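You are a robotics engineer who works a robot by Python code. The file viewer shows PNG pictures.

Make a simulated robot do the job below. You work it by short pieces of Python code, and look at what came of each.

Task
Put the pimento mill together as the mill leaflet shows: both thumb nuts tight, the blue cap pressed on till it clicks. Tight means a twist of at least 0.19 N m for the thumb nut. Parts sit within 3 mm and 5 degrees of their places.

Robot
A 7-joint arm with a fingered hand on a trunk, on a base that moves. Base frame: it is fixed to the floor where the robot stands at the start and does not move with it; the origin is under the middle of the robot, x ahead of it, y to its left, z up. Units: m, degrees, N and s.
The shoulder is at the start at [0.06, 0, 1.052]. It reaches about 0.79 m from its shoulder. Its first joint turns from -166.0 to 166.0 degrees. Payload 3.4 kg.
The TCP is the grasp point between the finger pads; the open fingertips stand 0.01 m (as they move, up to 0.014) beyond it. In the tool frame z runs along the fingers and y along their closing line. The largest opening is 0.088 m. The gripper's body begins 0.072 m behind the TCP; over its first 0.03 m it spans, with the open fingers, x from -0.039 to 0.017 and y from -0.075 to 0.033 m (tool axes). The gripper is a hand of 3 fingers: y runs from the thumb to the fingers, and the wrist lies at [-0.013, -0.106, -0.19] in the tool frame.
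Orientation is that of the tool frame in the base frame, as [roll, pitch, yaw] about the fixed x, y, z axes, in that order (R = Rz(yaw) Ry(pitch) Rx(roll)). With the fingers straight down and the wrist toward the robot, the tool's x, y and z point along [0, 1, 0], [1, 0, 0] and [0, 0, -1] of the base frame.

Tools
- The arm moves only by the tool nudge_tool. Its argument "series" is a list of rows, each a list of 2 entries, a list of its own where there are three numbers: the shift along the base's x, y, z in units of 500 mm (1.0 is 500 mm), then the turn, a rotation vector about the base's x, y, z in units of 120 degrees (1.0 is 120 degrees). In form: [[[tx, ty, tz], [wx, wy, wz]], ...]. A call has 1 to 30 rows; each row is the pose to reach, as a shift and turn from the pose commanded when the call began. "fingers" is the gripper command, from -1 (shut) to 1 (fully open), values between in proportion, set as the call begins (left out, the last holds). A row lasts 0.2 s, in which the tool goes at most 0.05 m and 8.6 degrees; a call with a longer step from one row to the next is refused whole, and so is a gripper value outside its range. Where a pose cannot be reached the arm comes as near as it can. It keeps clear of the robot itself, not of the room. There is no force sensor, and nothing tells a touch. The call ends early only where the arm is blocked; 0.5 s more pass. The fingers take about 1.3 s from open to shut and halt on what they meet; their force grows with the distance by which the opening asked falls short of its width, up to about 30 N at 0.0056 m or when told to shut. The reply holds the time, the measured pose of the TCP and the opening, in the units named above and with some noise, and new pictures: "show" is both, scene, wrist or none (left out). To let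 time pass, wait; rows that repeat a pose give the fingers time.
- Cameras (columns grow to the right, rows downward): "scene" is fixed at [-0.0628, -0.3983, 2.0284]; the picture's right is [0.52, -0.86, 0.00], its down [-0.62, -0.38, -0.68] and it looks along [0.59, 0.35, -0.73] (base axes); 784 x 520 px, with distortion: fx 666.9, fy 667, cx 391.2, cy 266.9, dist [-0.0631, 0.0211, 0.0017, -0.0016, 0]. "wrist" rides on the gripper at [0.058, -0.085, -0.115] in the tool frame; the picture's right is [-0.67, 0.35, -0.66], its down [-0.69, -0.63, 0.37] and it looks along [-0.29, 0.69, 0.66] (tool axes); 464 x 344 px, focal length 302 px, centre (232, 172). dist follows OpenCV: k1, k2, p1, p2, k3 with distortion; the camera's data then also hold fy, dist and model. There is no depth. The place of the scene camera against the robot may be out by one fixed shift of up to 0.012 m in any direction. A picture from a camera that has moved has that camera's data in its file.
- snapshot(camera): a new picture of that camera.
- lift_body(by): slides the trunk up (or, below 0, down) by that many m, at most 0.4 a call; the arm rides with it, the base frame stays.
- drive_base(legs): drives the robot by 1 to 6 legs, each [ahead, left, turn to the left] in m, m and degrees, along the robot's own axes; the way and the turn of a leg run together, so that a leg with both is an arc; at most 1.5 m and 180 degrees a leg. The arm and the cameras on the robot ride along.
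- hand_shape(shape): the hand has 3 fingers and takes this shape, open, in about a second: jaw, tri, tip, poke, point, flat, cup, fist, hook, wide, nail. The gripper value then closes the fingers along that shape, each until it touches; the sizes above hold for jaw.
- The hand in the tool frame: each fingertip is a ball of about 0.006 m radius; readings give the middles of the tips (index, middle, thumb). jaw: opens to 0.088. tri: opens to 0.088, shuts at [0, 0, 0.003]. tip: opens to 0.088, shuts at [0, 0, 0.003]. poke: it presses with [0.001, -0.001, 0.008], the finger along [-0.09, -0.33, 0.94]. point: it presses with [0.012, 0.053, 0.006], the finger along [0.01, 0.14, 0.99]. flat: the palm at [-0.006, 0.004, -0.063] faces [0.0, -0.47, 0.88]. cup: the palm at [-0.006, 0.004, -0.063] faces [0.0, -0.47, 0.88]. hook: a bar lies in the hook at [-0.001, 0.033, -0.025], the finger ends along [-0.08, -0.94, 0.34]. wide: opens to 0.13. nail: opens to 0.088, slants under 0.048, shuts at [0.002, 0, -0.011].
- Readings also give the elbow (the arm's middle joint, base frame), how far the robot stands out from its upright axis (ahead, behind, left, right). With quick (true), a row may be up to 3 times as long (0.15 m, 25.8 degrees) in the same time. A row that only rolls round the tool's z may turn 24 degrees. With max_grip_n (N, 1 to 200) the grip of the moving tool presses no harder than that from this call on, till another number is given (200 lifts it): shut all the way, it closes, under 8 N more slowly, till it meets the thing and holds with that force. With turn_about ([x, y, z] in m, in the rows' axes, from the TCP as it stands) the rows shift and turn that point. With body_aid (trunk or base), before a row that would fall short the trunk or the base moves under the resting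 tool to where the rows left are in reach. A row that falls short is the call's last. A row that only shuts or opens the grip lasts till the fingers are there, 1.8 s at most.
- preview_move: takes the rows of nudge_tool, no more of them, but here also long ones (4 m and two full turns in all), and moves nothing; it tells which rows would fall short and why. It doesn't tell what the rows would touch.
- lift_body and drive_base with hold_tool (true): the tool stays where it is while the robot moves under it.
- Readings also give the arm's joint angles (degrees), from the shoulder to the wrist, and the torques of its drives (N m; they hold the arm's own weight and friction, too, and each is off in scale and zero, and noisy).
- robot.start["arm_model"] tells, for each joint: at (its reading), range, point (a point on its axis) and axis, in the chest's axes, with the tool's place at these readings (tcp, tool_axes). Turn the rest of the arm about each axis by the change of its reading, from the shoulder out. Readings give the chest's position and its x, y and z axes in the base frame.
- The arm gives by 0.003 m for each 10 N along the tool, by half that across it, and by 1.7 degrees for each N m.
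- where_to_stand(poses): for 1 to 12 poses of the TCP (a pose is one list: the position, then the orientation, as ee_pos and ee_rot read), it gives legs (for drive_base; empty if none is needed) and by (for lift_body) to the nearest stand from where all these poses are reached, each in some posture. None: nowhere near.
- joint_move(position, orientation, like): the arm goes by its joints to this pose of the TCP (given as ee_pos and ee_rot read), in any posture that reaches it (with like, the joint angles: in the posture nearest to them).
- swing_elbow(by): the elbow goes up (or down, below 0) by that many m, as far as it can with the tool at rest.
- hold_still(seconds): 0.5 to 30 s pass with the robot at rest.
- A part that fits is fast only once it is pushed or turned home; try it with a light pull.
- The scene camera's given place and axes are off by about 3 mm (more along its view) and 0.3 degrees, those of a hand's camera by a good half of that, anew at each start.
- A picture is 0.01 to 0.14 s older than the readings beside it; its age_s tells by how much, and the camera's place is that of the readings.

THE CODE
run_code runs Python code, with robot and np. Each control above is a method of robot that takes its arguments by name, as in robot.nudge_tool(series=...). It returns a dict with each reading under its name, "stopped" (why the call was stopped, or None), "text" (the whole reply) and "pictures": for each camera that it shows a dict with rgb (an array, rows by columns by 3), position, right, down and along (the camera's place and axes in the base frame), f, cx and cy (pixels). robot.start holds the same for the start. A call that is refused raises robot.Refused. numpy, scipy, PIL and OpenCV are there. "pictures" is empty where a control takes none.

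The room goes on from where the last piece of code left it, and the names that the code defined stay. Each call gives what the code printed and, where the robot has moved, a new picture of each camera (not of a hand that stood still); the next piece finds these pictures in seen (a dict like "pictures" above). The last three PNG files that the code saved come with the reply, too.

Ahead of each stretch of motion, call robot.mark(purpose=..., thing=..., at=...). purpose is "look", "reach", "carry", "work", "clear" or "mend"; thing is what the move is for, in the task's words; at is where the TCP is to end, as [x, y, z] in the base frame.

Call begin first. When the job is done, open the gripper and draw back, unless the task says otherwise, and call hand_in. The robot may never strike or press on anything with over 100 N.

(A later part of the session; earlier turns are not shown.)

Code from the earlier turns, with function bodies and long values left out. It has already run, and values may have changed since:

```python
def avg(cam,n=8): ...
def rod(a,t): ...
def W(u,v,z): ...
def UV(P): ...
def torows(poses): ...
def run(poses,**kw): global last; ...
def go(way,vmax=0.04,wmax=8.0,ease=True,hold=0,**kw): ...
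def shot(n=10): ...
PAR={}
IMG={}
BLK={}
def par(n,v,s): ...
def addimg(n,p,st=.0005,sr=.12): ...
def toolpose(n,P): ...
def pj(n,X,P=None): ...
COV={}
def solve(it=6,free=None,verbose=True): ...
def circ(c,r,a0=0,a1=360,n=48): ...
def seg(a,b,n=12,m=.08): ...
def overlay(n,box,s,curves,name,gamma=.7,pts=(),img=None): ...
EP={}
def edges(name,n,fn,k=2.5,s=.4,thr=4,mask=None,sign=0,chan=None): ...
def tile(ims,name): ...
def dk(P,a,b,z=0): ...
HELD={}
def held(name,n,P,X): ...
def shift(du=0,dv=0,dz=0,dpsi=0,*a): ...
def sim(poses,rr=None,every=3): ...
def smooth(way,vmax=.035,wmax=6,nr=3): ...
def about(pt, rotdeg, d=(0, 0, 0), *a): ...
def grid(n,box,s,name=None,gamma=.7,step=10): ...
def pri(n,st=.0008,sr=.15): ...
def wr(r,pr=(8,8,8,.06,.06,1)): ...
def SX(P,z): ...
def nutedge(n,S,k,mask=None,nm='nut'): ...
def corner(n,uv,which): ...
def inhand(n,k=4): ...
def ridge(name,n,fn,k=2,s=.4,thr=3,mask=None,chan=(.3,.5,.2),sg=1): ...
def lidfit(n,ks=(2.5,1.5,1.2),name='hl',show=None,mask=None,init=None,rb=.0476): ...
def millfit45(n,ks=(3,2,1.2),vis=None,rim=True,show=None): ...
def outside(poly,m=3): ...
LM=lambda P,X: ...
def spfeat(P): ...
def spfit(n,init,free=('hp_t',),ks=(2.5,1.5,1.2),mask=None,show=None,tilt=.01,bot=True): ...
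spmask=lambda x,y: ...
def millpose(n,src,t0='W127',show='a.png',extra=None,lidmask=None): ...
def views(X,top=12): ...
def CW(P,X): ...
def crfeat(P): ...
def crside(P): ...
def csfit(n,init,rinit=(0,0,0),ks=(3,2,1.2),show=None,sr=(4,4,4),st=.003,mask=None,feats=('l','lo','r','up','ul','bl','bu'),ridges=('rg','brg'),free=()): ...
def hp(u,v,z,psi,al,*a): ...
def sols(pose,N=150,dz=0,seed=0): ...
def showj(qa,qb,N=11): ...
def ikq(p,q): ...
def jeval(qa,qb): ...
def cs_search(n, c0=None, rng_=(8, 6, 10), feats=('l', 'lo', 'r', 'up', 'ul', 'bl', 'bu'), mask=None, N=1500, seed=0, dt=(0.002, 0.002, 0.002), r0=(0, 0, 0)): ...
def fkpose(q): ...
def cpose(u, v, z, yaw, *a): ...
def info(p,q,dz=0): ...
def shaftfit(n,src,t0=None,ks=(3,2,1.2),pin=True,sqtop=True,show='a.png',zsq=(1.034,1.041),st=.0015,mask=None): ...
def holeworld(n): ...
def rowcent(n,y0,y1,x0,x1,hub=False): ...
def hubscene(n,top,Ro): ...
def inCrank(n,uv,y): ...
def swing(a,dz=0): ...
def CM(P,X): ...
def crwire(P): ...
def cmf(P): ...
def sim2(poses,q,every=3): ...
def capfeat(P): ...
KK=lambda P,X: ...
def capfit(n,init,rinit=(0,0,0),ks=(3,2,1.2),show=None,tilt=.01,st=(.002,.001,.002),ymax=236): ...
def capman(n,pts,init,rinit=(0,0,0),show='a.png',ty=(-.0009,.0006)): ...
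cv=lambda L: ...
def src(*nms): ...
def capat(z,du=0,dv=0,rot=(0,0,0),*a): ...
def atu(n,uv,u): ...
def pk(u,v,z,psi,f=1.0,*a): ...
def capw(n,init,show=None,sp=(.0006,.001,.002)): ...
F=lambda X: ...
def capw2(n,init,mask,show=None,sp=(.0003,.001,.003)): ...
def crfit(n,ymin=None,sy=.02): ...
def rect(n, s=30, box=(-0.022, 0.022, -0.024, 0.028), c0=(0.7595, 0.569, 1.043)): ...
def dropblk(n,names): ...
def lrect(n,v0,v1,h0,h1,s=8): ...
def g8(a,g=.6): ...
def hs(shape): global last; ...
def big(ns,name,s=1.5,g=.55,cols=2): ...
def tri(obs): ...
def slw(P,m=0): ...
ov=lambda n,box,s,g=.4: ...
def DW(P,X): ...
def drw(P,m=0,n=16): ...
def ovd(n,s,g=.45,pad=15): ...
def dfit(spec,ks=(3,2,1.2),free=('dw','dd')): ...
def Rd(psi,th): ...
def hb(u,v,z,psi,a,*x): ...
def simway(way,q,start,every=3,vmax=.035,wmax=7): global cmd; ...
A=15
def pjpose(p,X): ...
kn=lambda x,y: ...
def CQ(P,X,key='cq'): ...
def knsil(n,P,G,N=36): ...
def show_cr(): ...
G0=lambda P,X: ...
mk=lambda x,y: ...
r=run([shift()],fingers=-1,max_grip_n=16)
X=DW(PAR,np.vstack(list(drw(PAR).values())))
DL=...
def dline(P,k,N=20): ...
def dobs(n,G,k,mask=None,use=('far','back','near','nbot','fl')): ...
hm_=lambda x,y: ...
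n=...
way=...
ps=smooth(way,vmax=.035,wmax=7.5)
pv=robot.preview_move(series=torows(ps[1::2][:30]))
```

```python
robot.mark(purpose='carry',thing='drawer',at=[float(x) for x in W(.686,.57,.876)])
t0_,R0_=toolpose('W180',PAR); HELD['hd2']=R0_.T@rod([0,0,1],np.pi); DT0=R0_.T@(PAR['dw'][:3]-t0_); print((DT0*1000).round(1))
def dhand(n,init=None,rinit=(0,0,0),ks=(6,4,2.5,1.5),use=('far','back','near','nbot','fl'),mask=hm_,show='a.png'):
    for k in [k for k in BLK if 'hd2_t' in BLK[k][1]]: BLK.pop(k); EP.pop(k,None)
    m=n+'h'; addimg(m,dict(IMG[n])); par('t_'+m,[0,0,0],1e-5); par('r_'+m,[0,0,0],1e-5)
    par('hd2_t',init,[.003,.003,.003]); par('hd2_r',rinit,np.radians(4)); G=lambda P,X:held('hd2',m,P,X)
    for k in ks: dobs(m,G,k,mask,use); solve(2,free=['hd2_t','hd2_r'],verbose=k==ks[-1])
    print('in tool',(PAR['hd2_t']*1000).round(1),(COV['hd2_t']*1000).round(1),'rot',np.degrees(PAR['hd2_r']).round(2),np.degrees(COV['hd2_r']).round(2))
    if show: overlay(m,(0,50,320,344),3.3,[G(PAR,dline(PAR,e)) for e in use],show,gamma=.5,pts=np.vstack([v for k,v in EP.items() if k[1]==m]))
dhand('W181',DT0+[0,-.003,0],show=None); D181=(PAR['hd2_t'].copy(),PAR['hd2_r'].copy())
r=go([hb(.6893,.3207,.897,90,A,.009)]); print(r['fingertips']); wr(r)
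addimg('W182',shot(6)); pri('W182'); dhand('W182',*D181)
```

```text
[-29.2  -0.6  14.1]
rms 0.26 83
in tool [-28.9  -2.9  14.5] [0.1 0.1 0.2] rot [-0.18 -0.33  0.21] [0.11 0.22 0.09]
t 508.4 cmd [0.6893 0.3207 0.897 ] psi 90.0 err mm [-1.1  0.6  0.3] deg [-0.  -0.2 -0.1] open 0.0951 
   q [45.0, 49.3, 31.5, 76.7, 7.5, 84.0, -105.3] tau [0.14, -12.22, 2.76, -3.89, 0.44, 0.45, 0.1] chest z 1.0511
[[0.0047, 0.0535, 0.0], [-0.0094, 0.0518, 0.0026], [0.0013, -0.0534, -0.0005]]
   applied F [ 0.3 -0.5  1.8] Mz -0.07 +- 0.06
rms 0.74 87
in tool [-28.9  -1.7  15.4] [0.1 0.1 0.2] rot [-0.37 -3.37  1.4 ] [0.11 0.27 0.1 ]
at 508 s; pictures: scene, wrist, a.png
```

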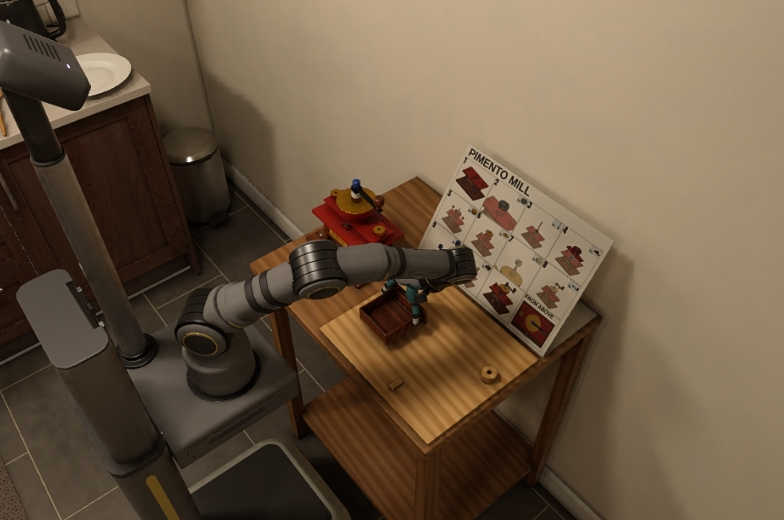

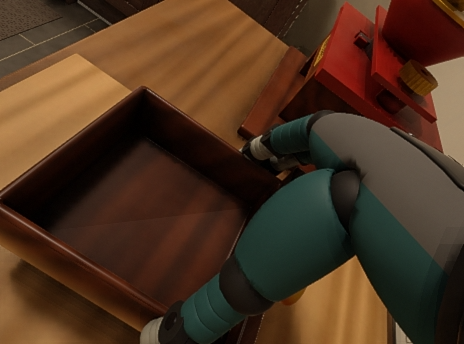

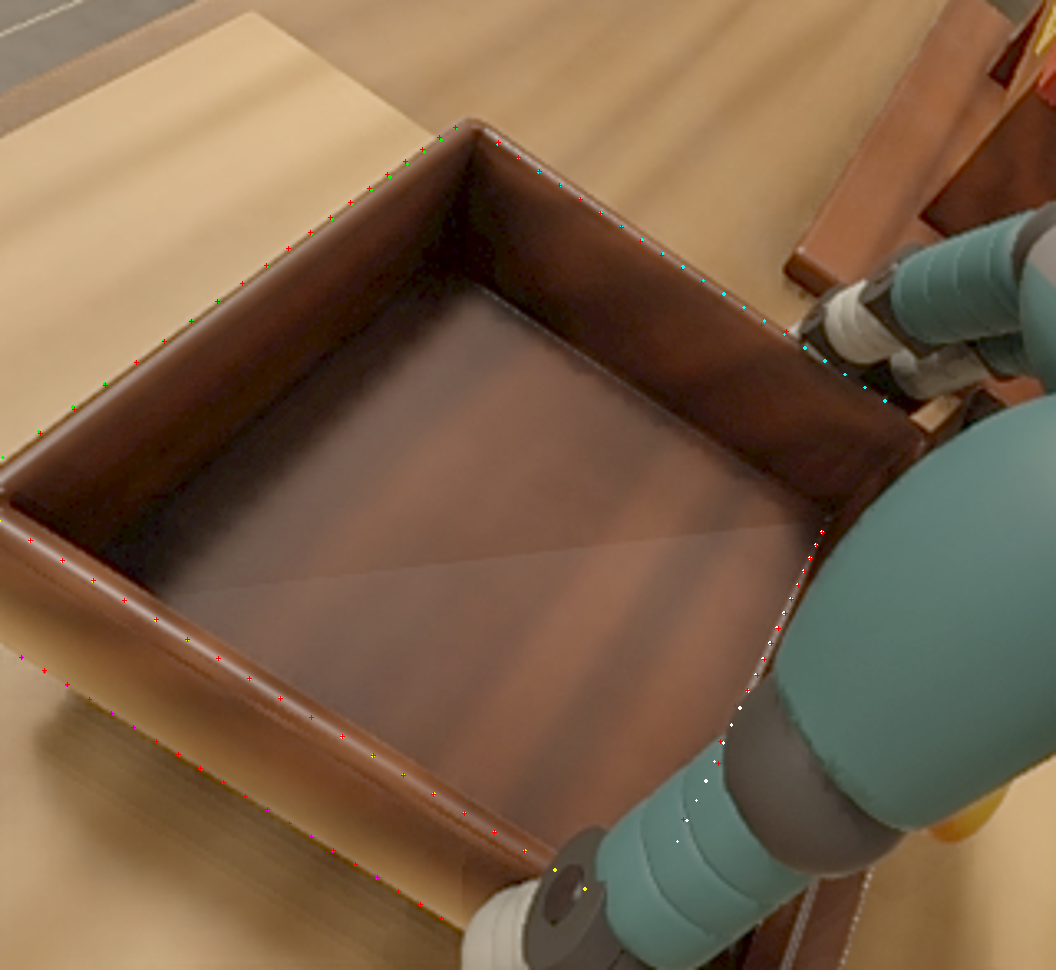

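```python
hm2=lambda x,y:hm_(x,y) and not(x>195 and y>275)
D182=(PAR['hd2_t'].copy(),PAR['hd2_r'].copy())
addimg('W183',shot(6)); pri('W183'); dhand('W183',*D182,mask=hm2,ks=(3,2,1.5))
print(np.abs(IMG['W183']['f32']-IMG['W182']['f32'])[80:330,:230].mean(), IMG['W183'].get('time_s'),IMG['W183'].keys())
dhand('W182',*D182,mask=hm2,ks=(3,2,1.5),use=('back','near','nbot','fl'),show=None)
tile([grid('W181',(100,70,270,240),4.2,None,.45),grid('W183',(100,70,270,240),4.2,None,.45)],'b.png')
```

```text
rms 0.65 83
in tool [-28.9  -1.7  15.1] [0.1 0.1 0.2] rot [-0.38 -3.54  1.34] [0.11 0.27 0.1 ]
1.6820424 None dict_keys(['position', 'right', 'down', 'along', 'f', 'cx', 'cy', 'age_s', 'rgb', 'f32', 'cmd', 'log'])
rms 0.21 68
in tool [-29.2  -1.6  15.4] [0.1 0.1 0.2] rot [-0.52 -1.37  0.85] [0.12 0.63 0.14]
at 508 s; pictures: a.png, b.png
```

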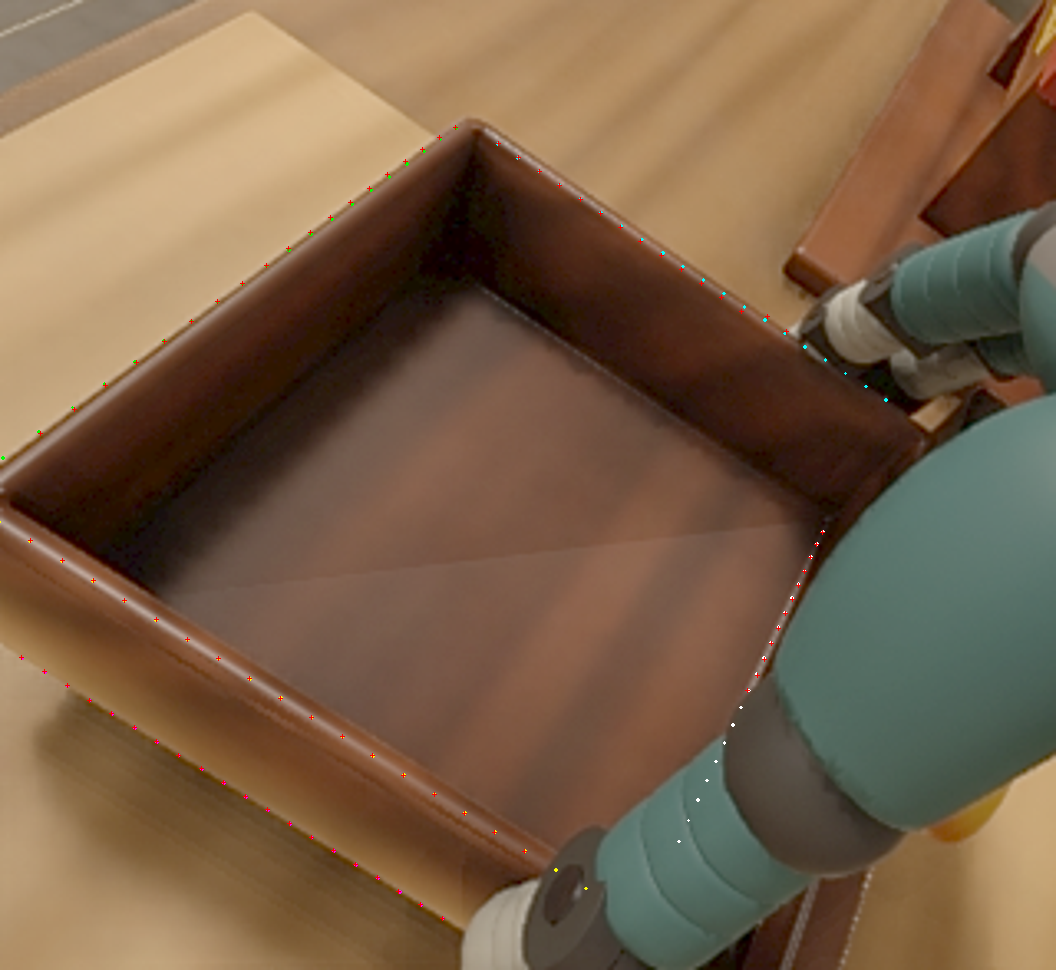

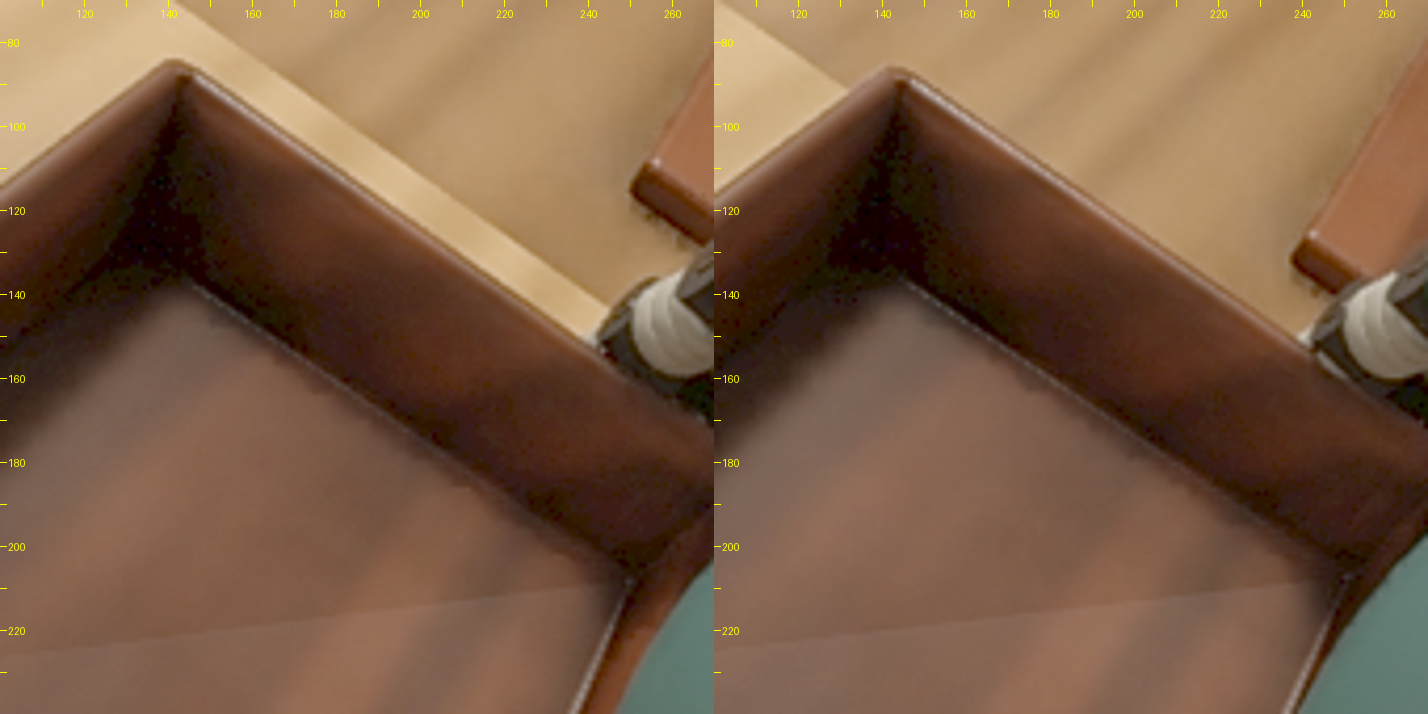

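```python
way=[hb(.72,.29,.908,45,A),hb(.745,.27,.908,0,A),hb(.745,.27,.908,-45,A),hb(.70,.30,.903,-86,A),hb(.68,.33,.90,-90,A)]
ps=smooth(way,vmax=.03,wmax=7); print(len(ps)); sim(ps,every=4)
r=run(ps); print(r['fingertips'],UV(r['elbow']).round(3)); wr(r)
addimg('W184',shot(6)); pri('W184')
dhand('W184',PAR['hd2_t'].copy(),PAR['hd2_r'].copy(),mask=hm2,use=('back','near','nbot','fl'))
```

```text
30
3 [ 48.  47.  30.  79.  14.  77. -97.] True elbow [0.455 0.272 1.207] wrist [0.729 0.19  1.081]
7 [ 54.  40.  29.  88.  25.  61. -84.] True elbow [0.43  0.274 1.23 ] wrist [0.689 0.172 1.088]
11 [ 56.  33.  27. 100.  35.  42. -72.] True elbow [0.41  0.29  1.254] wrist [0.653 0.187 1.088]
15 [ 53.  25.  26. 111.  45.  21. -57.] True elbow [0.398 0.318 1.275] wrist [0.631 0.226 1.088]
19 [ 23.  17.   0. 120.  41.   5. -21.] True elbow [0.404 0.376 1.29 ] wrist [0.623 0.283 1.088]
23 [-50.  33. -69. 125.  39.  11.  26.] True elbow [0.424 0.514 1.264] wrist [0.623 0.351 1.086]
27 [-71.  59. -85. 126.  44.  33.  59.] True elbow [0.409 0.621 1.181] wrist [0.625 0.418 1.082]
29 [-75.  62. -86. 127.  44.  36.  63.] True elbow [0.394 0.634 1.171] wrist [0.619 0.436 1.08 ]
t 515.3 cmd [0.68 0.33 0.9 ] psi -90.0 err mm [-0.6  1.6  0.5] deg [ 0.1  -0.3   0.03] open 0.0931 
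   q [-75.4, 60.2, -85.5, 127.8, 41.5, 34.9, 65.3] tau [0.47, -6.62, -5.03, -1.64, -0.1, -0.56, 0.04] chest z 1.053
[[0.005, 0.0516, 0.0001], [-0.0095, 0.0502, 0.0032], [-0.001, -0.0566, -0.0021]] [0.395 0.632 1.178]
   applied F [ 0.5 -0.2 -0.9] Mz -0.02 +- 0.07
rms 0.71 64
in tool [-30.8  -1.4  13.4] [0.1 0.1 0.3] rot [-0.53 -5.93  0.82] [0.13 0.68 0.15]
at 515 s; pictures: scene, wrist, a.png
```

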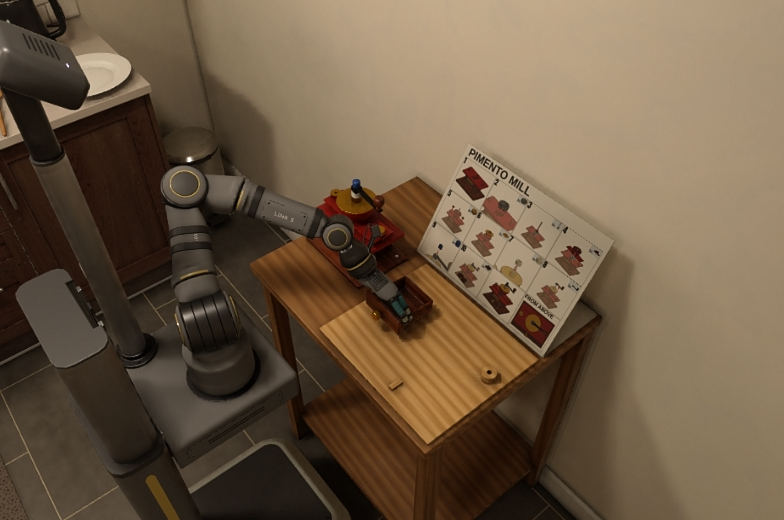

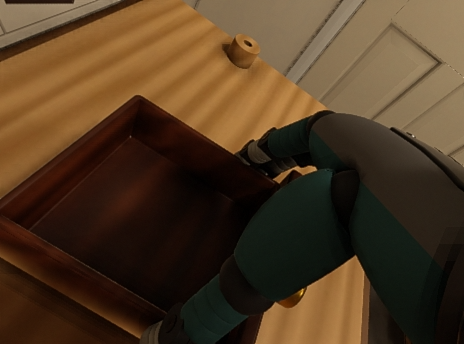

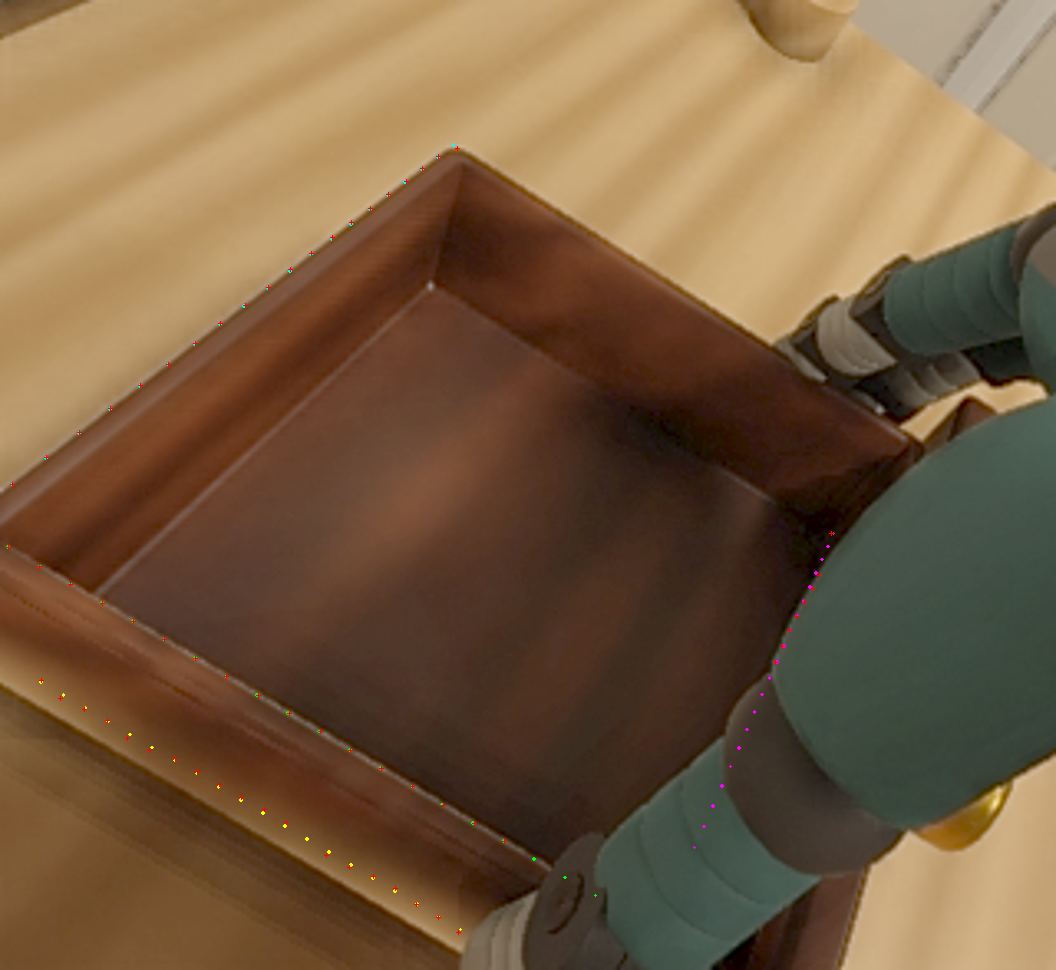

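```python
DL['nin']=('e',0,[.0455,.0355],.02,.094); DL['bfl']=('r',1,[.0965,.003],-.040,.030); DL['ffl']=('r',0,[-.0453,.003],.025,.085)
par('dl_nin',DL['nin'][2],.001); par('dl_bfl',DL['bfl'][2],.001); par('dl_ffl',DL['ffl'][2],.001); par('dl_far',[-.0485,.0345],.001)
def dobs(n,G,k,mask=None,use=()):
    for e in use:
        f=lambda P,e=e:G(P,dline(P,e)); sg=dict(far=1,back=1,nbot=0).get(e,0)
        if e in('far','back'):
            uv=pj(n,f(PAR)); tg=uv[-1]-uv[0]; nm=np.array([tg[1],-tg[0]]); c=pj(n,G(PAR,[.05,0,.02]))[0]; sg=1 if nm@(uv.mean(0)-c)>0 else -1
        if DL[e][0]=='e': edges('dl'+e,n,f,k=k,s=.5,thr=2.,mask=mask,sign=sg)
        else: ridge('dl'+e,n,f,k=k,s=.5,thr=.5,mask=mask)
for k in(3,2,1.5):
    for n in('W179','W180'): dobs(n,DW,k,hm_,('far','back','near','nbot','fl','nin','ffl'))
    solve(2,free=['t_W179','r_W179','t_W180','r_W180']+['dl_'+k for k in DL])
for k in DL: print(k,(PAR['dl_'+k]*1000).round(1),(COV['dl_'+k]*1000).round(1))
U1=('far','back','nbot','nin','ffl','near','fl')
dhand('W181',*D181,mask=hm2,use=U1,ks=(3,2,1.5),show=None); dhand('W183',*D182,mask=hm2,use=U1,ks=(3,2,1.5),show='b.png')
DL['ninr']=('r',)+DL['nin'][1:]; par('dl_ninr',PAR['dl_nin']+[.0003,0],.001)
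U2=('far','back','nbot','ninr','ffl','bfl')
dhand('W184',[-.0305,-.003,.0135],np.radians([0,-6,0]),mask=hm2,use=U2,ks=(8,5,3,2,1.5))
```

```text
rms 0.73 322
rms 0.49 322
rms 0.48 323
far [-49.2  32.7] [0.5 0.6]
back [98.4 37.1] [0.4 0.7]
near [47.3 35.6] [0.3 0.9]
nbot [49.1  1.4] [0.2 1.1]
fl [6.2 3.5] [0.2 1.1]
backh [97.  35.5] [1.2 1.2]
ffl [-43.9   1.9] [0.5 0.7]
nin [45.3 34.9] [0.2 0.8]
bfl [96.5  3. ] [1. 1.]
rms 0.39 116
in tool [-28.9  -2.9  14.6] [0.1 0.1 0.2] rot [-0.16 -0.34  0.24] [0.09 0.2  0.08]
rms 0.81 120
in tool [-28.9  -1.5  15. ] [0.1 0.1 0.2] rot [-0.75 -3.2   1.19] [0.09 0.25 0.09]
rms 0.63 107
in tool [-31.   -3.5  15.1] [0.1 0.1 0.3] rot [ 0.95 -4.24  0.67] [0.1  0.19 0.09]
at 515 s; pictures: b.png, a.png
```

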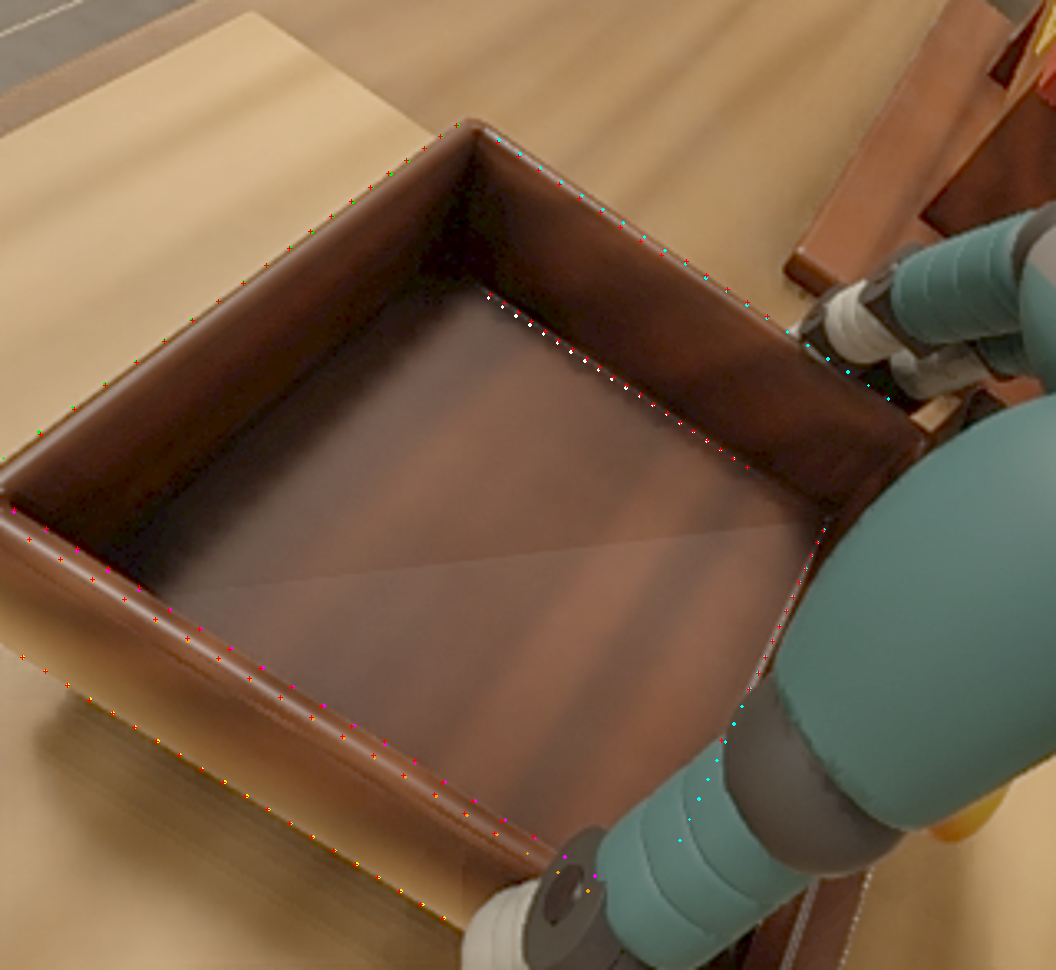

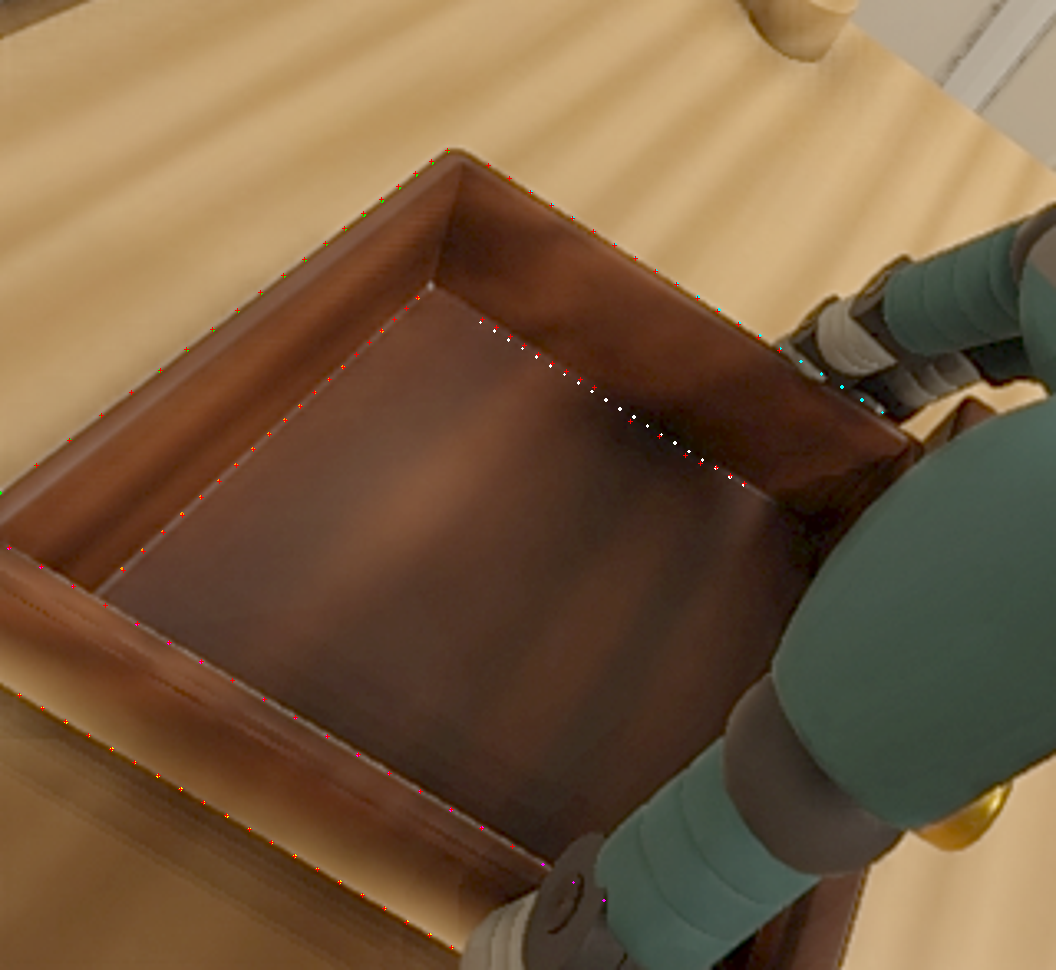

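```python
way=[hb(.645,.385,.896,-90,16),hb(.605,.45,.892,-90,18),hb(.602,.54,.888,-90,19),hb(.614,.5660,.884,-90,19.5,.02)]
ps=smooth(way,vmax=.035,wmax=7); print(len(ps)); sim(ps,every=3)
r=run(ps); print(r['fingertips'],UV(r['elbow']).round(3)); wr(r)
addimg('W185',shot(8)); pri('W185'); addimg('S185',avg('scene',8))
overlay('W185',(0,0,464,344),2.6,[np.vstack(list(slw(PAR).values()))],'a.png',gamma=.45)
```

```text
12
2 [-87.  63. -88. 133.  42.  38.  71.] True elbow [0.35  0.651 1.17 ] wrist [0.591 0.476 1.076]
5 [-110.   71.  -90.  138.   42.   48.   87.] True elbow [0.253 0.663 1.139] wrist [0.538 0.557 1.069]
8 [-116.   76.  -87.  127.   41.   61.  101.] True elbow [0.223 0.662 1.114] wrist [0.53  0.645 1.063]
11 [-114.   78.  -86.  121.   42.   64.  104.] True elbow [0.23  0.666 1.106] wrist [0.539 0.672 1.059]
t 518.8 cmd [0.614 0.566 0.884] psi -90.0 err mm [-2.  -0.5  1.2] deg [ 0.   0.  -0.2] open 0.0932 
   q [-110.8, 57.2, -76.0, 120.6, 18.6, 54.9, 122.4] tau [-0.09, -7.28, -5.15, -2.27, -0.49, 0.0, 0.05] chest z 1.0529
[[0.005, 0.0516, 0.0001], [-0.0095, 0.0502, 0.0032], [-0.001, -0.0566, -0.0021]] [0.255 0.64  1.187]
   applied F [-1.7  1.5  3.6] Mz -0.06 +- 0.07
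at 519 s; pictures: scene, wrist, a.png
```

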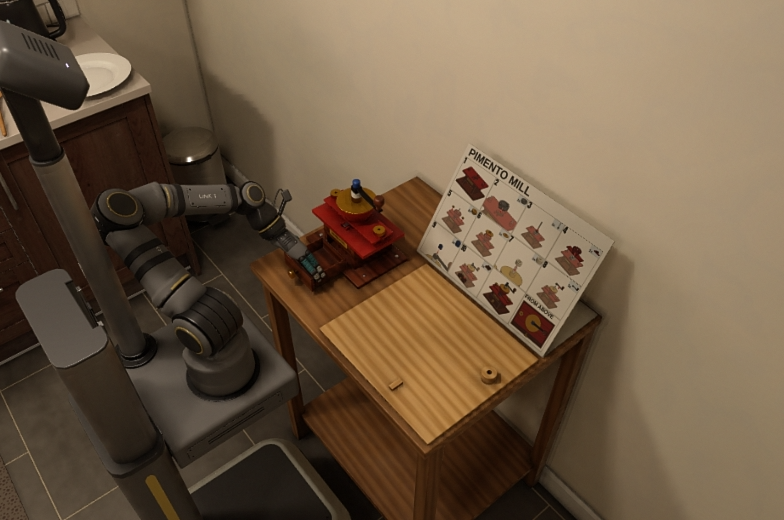

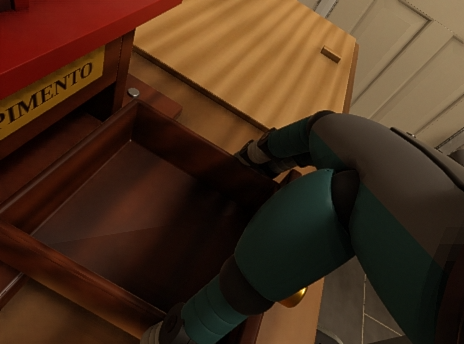

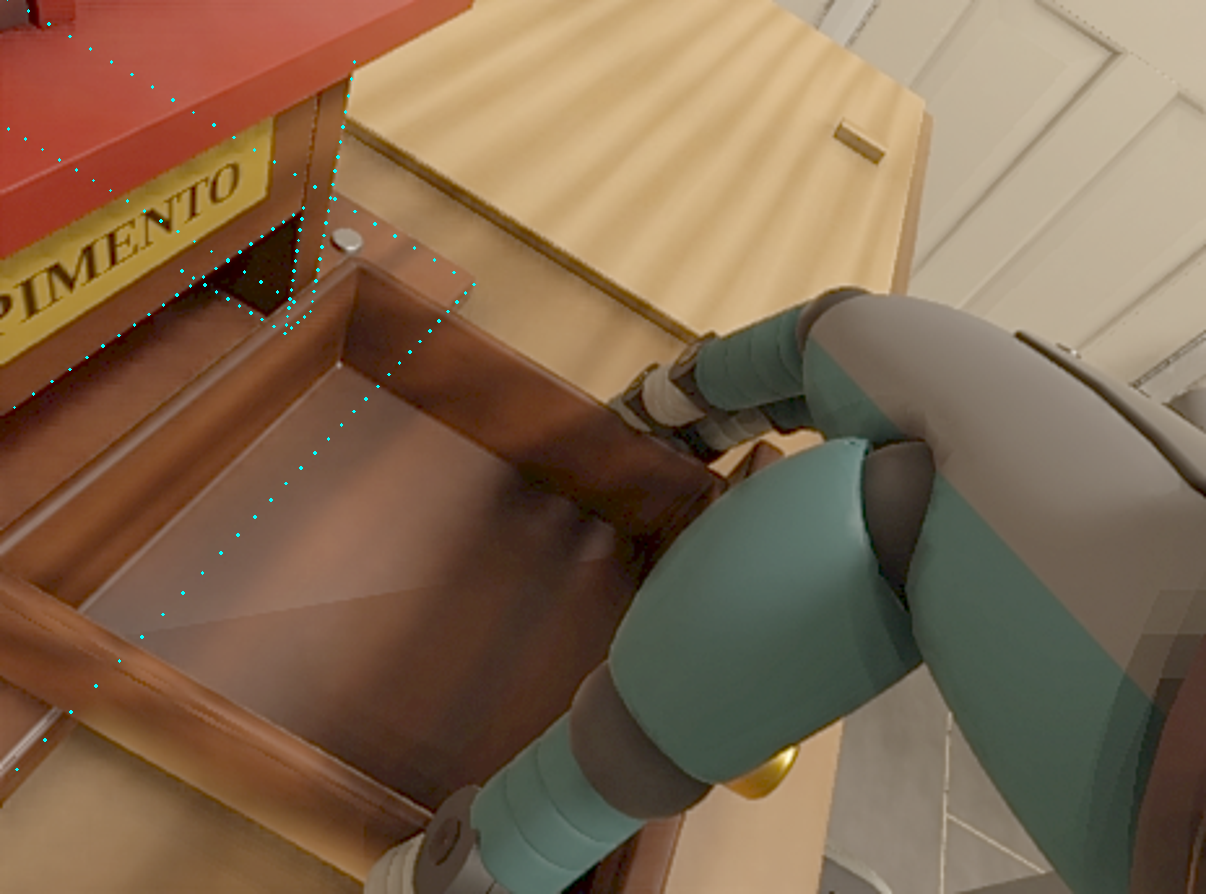

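```python
par('dl_far',[-.0478,.0351],.001); par('dl_ffl',[-.0453,.003],.001)
par('sl',[0.7023,0.5701,0.0504,0.0612,0.8537,0.894,0.6745,0.107],[.0005,.0003,.0004,.0005,.0004,.003,.002,.004])
def slfit(n,t0,r0,ks=(3,2,1.3),mask=None,free=(),show='a.png',use=None):
    par('t_'+n,t0,.0012); par('r_'+n,r0,np.radians(.25))
    for k in ks:
        ridge('mF',n,lambda P:seg(dk(P,-.996,-1),dk(P,-.996,.6),30),k=k,thr=1.,mask=mask)
        edges('mFb',n,lambda P:seg(dk(P,-1,-1),dk(P,-1,.6),30)-[0,0,P['dth'][0]],k=k,mask=mask)
        edges('sio',n,lambda P:slw(P,0)['oR'][8:19],k=k,mask=mask,thr=2)
        edges('sii',n,lambda P:slw(P,0)['iR'][4:13],k=k,mask=mask,thr=2)
        edges('slin',n,lambda P:slw(P,.03)['lin'],k=k,mask=mask,thr=1.5)
        edges('sfi',n,lambda P:slw(P,0)['fiR'][2:8],k=k,mask=mask,thr=1.5)
        edges('sscr',n,lambda P:circ([P['scr'][0],P['scr'][1],P['scr'][2]],P['scr'][3],n=16),k=min(k,2),mask=mask)
        ridge('sft',n,lambda P:slw(P,0)['foot'][22:34],k=k+2,mask=lambda x,y:y>265 and x<30,thr=1)
        solve(2,free=['t_'+n,'r_'+n]+list(free),verbose=k==ks[-1])
    print(n,(PAR['t_'+n]*1000).round(1),(COV['t_'+n]*1000).round(1),np.degrees(PAR['r_'+n]).round(2),PAR['sl'].round(4),PAR['dth'].round(4))
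    if show: overlay(n,(0,0,220,310),3.2,[np.vstack(list(slw(PAR).values()))],show,gamma=.45,pts=np.vstack([v for k,v in EP.items() if k[1]==n]))
par('dth',[.009],.002); par('scr',[0.7093,0.4803,0.8552,.0045],[.0005,.0005,.001,.001])
slfit('W185',[-.002,0,-.0005],np.radians([0,-.2,-.2]),free=('sl','dth','scr'))
dhand('W185',PAR['hd2_t'].copy(),np.radians([.5,-7,.7]),mask=hm2,use=U2,ks=(5,3,2,1.5),show='b.png')
def drep(n):
    X=held('hd2',n,PAR,np.array([[.0995,-.049,0],[.0995,.049,0],[0,-.049,0],[0,.049,0],[.0995,0,.0355]])); print(X.round(4))
    ax=X[:2].mean(0)-X[2:4].mean(0); print('rear mid',X[:2].mean(0).round(4),'front mid',X[2:4].mean(0).round(4),'yaw %.2f pitch(up) %.2f roll %.2f'%(np.degrees(np.arctan2(ax[1],ax[0])),np.degrees(np.arctan2(ax[2],ax[0])),np.degrees((X[1,2]-X[0,2])/.098)))
drep('W185')
```

```text
rms 0.49 110
W185 [-1.7  0.4 -0. ] [0.5 0.8 0.6] [ 0.08  0.05 -0.18] [0.702  0.57   0.0504 0.0614 0.8538 0.8925 0.6767 0.107 ] [0.0094]
rms 0.68 105
in tool [-31.7  -3.3  16.1] [0.1 0.1 0.3] rot [ 1.47 -6.02  0.6 ] [0.11 0.2  0.09]
[[0.6869 0.5202 0.8542]
 [0.6876 0.6182 0.8572]
 [0.5875 0.5208 0.8567]
 [0.5881 0.6188 0.8597]
 [0.6882 0.5681 0.8912]]
rear mid [0.6873 0.5692 0.8557] front mid [0.5878 0.5698 0.8582] yaw -0.34 pitch(up) -1.45 roll 1.74
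at 519 s; pictures: a.png, b.png
```

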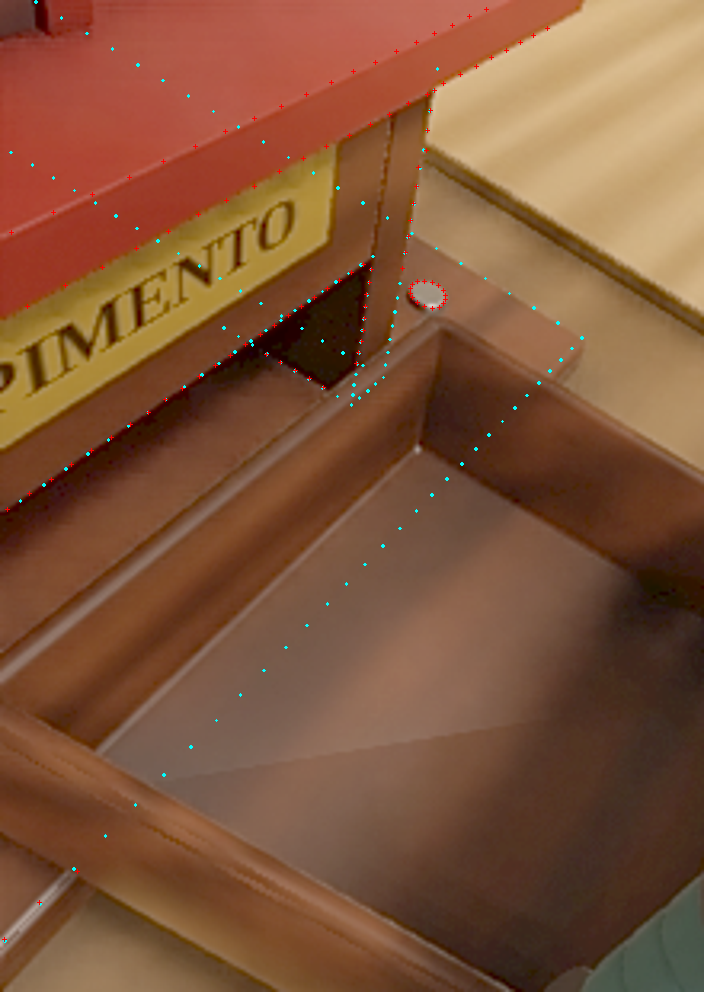

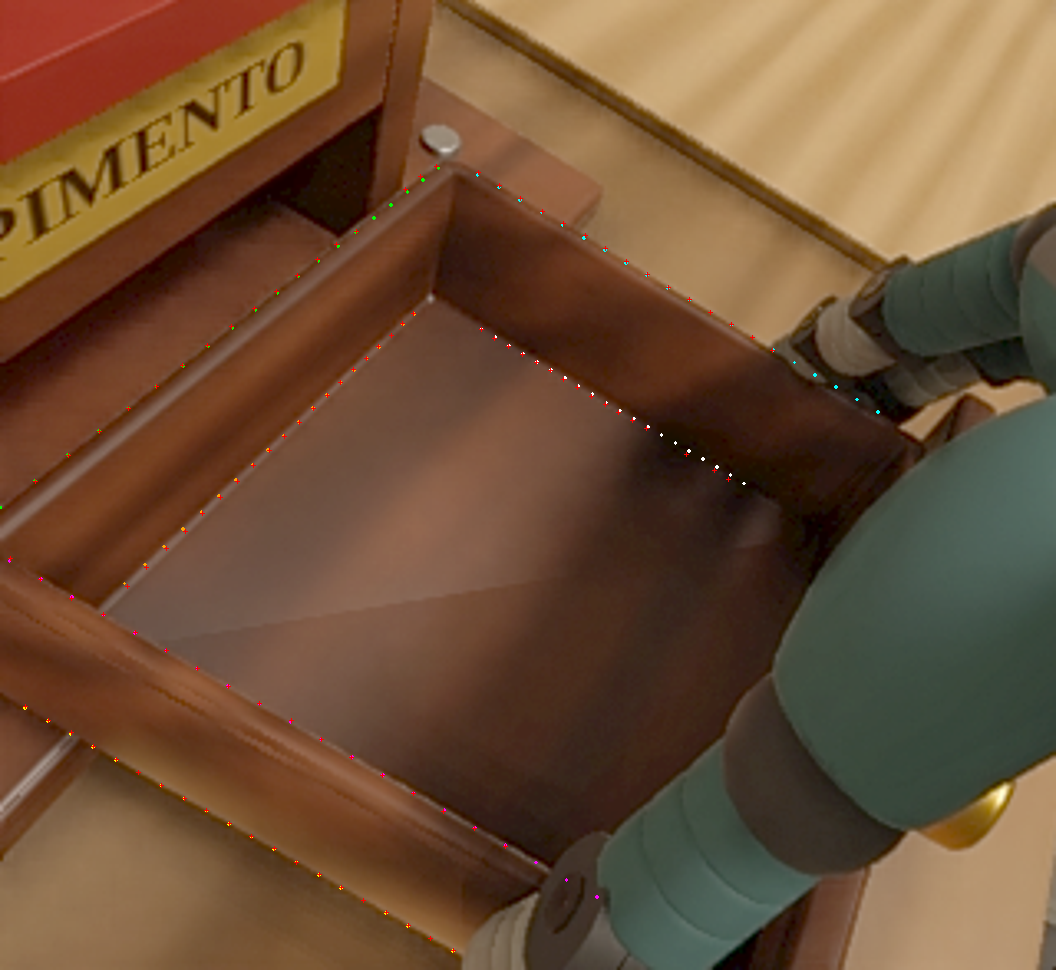

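```python
tg=about([.62,.5695,.872],(-1.6,0,.3),(.0105,.0004,-.0030))
r=go([tg+(.004,)],ease=False); print(r['fingertips']); wr(r)
addimg('W186',shot(8)); pri('W186')
def chk(n,t0,r0,mask=None,use=U2,dmask=hm2):
    slfit(n,t0,r0,mask=mask,show='a.png'); dhand(n,PAR['hd2_t'].copy(),PAR['hd2_r'].copy(),mask=dmask,use=use,ks=(4,3,2,1.5),show='b.png'); drep(n)
chk('W186',PAR['t_W185'],PAR['r_W185'])
```

```text
t 519.8 cmd [0.6245 0.5667 0.8811] psi -89.7 err mm [-1.8  1.2  1.1] deg [ 0.19 -0.11  0.1 ] open 0.0932 
   q [-108.2, 58.9, -74.5, 118.1, 18.2, 55.1, 122.1] tau [-0.04, -7.27, -5.34, -1.49, -0.43, -0.13, 0.02] chest z 1.0529
[[0.005, 0.0516, 0.0001], [-0.0095, 0.0502, 0.0032], [-0.001, -0.0566, -0.0021]]
   applied F [-0.6  0.7  1.4] Mz -0.02 +- 0.07
rms 0.58 122
W186 [-1.9  1.7  0.2] [0.2 0.5 0.2] [ 0.13 -0.16 -0.05] [0.702  0.57   0.0504 0.0614 0.8538 0.8925 0.6767 0.107 ] [0.0094]
rms 0.74 97
in tool [-31.4  -3.5  16.3] [0.1 0.1 0.3] rot [ 1.63 -5.35  0.74] [0.11 0.19 0.09]
[[0.698  0.5221 0.8539]
 [0.6981 0.6201 0.8546]
 [0.5985 0.5221 0.8549]
 [0.5986 0.6201 0.8556]
 [0.6984 0.5708 0.8898]]
rear mid [0.698  0.5711 0.8543] front mid [0.5985 0.5711 0.8552] yaw -0.03 pitch(up) -0.57 roll 0.38
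at 520 s; pictures: scene, wrist, a.png, b.png
```

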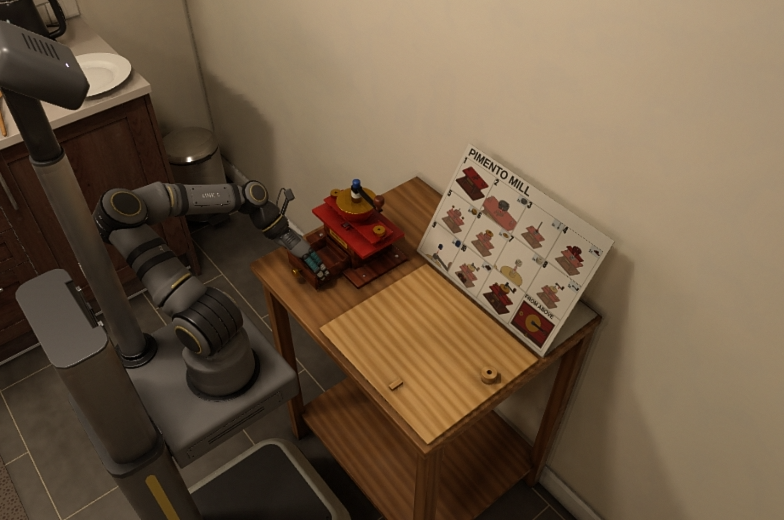

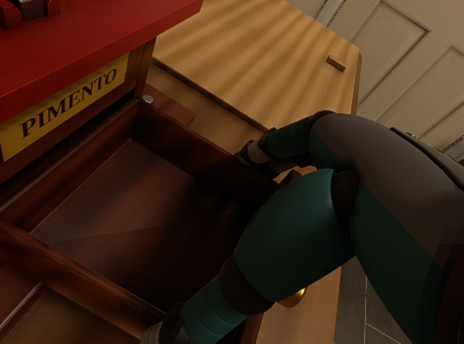

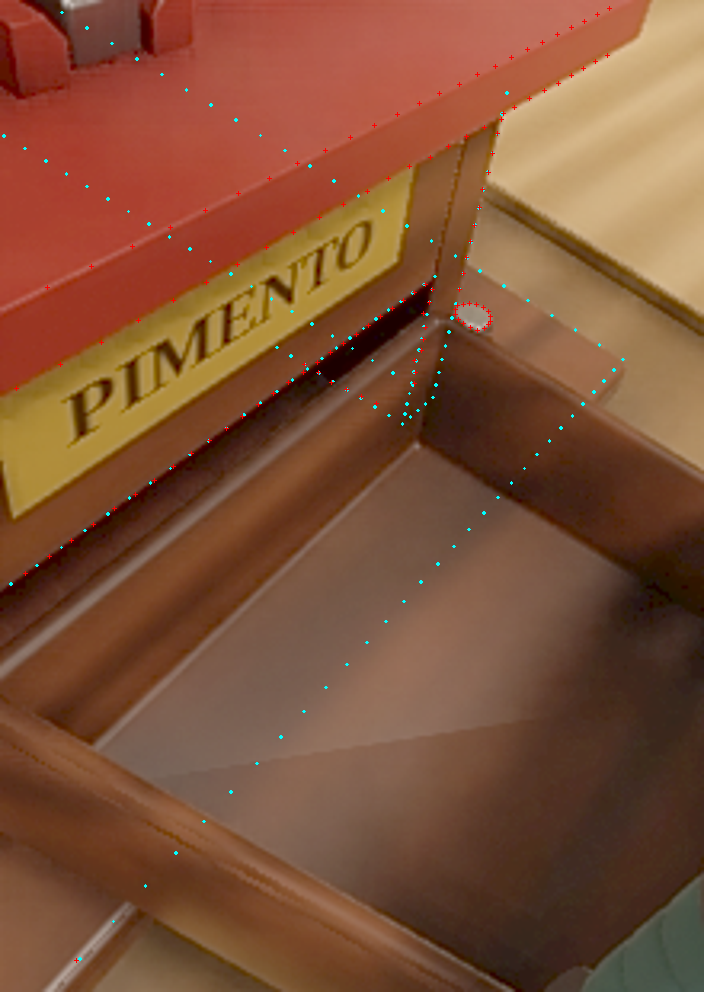

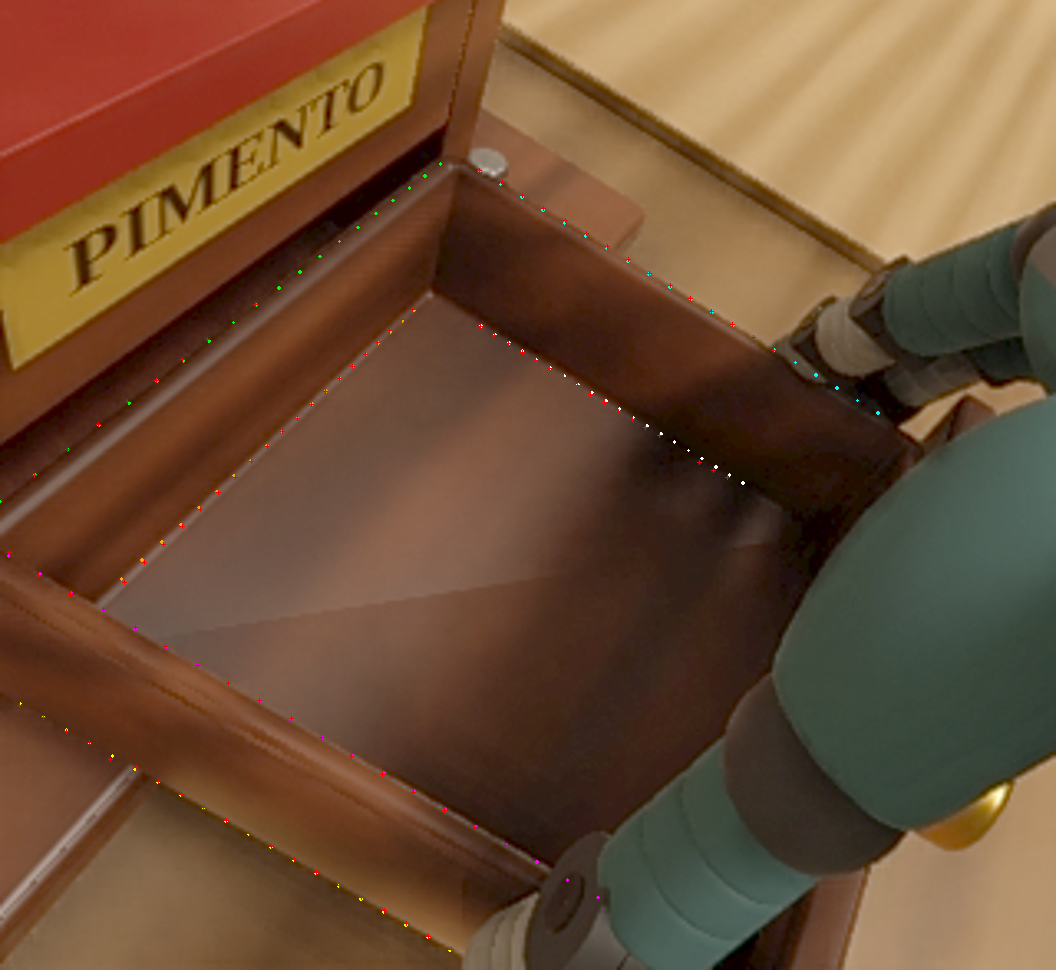

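```python
r=go([shift(.002,-.0008,-.0003,0,.003),shift(.016,-.0008,-.0006,0,.004)],ease=False); print(r['fingertips']); wr(r)
addimg('W187',shot(8)); pri('W187')
chk('W187',PAR['t_W186']+[0,-.0005,0],PAR['r_W186'],use=('far','nbot','ninr','ffl','bfl'))
```

```text
t 521.2 cmd [0.6405 0.5659 0.8805] psi -89.7 err mm [-2.5  0.3  0. ] deg [ 0.19 -0.21  0.1 ] open 0.0932 
   q [-104.5, 59.6, -73.6, 115.4, 18.3, 54.8, 121.0] tau [-0.1, -8.12, -5.69, -1.35, -0.45, -0.12, 0.01] chest z 1.0529
[[0.005, 0.0516, 0.0001], [-0.0095, 0.0502, 0.0032], [-0.001, -0.0566, -0.0021]]
   applied F [-0.9  0.7  1.9] Mz -0.01 +- 0.07
rms 0.53 126
W187 [-1.9  2.2 -0.1] [0.2 0.5 0.3] [ 0.16 -0.19 -0.1 ] [0.702  0.57   0.0504 0.0614 0.8538 0.8925 0.6767 0.107 ] [0.0094]
rms 0.74 89
in tool [-32.   -3.   17.9] [0.2 0.2 0.4] rot [ 1.92 -3.24  0.18] [0.11 0.39 0.15]
[[0.7145 0.5223 0.855 ]
 [0.7135 0.6203 0.8559]
 [0.615  0.5213 0.8523]
 [0.614  0.6193 0.8532]
 [0.713  0.571  0.891 ]]
rear mid [0.714  0.5713 0.8555] front mid [0.6145 0.5703 0.8527] yaw 0.56 pitch(up) 1.57 roll 0.52
at 521 s; pictures: scene, wrist, a.png, b.png
```

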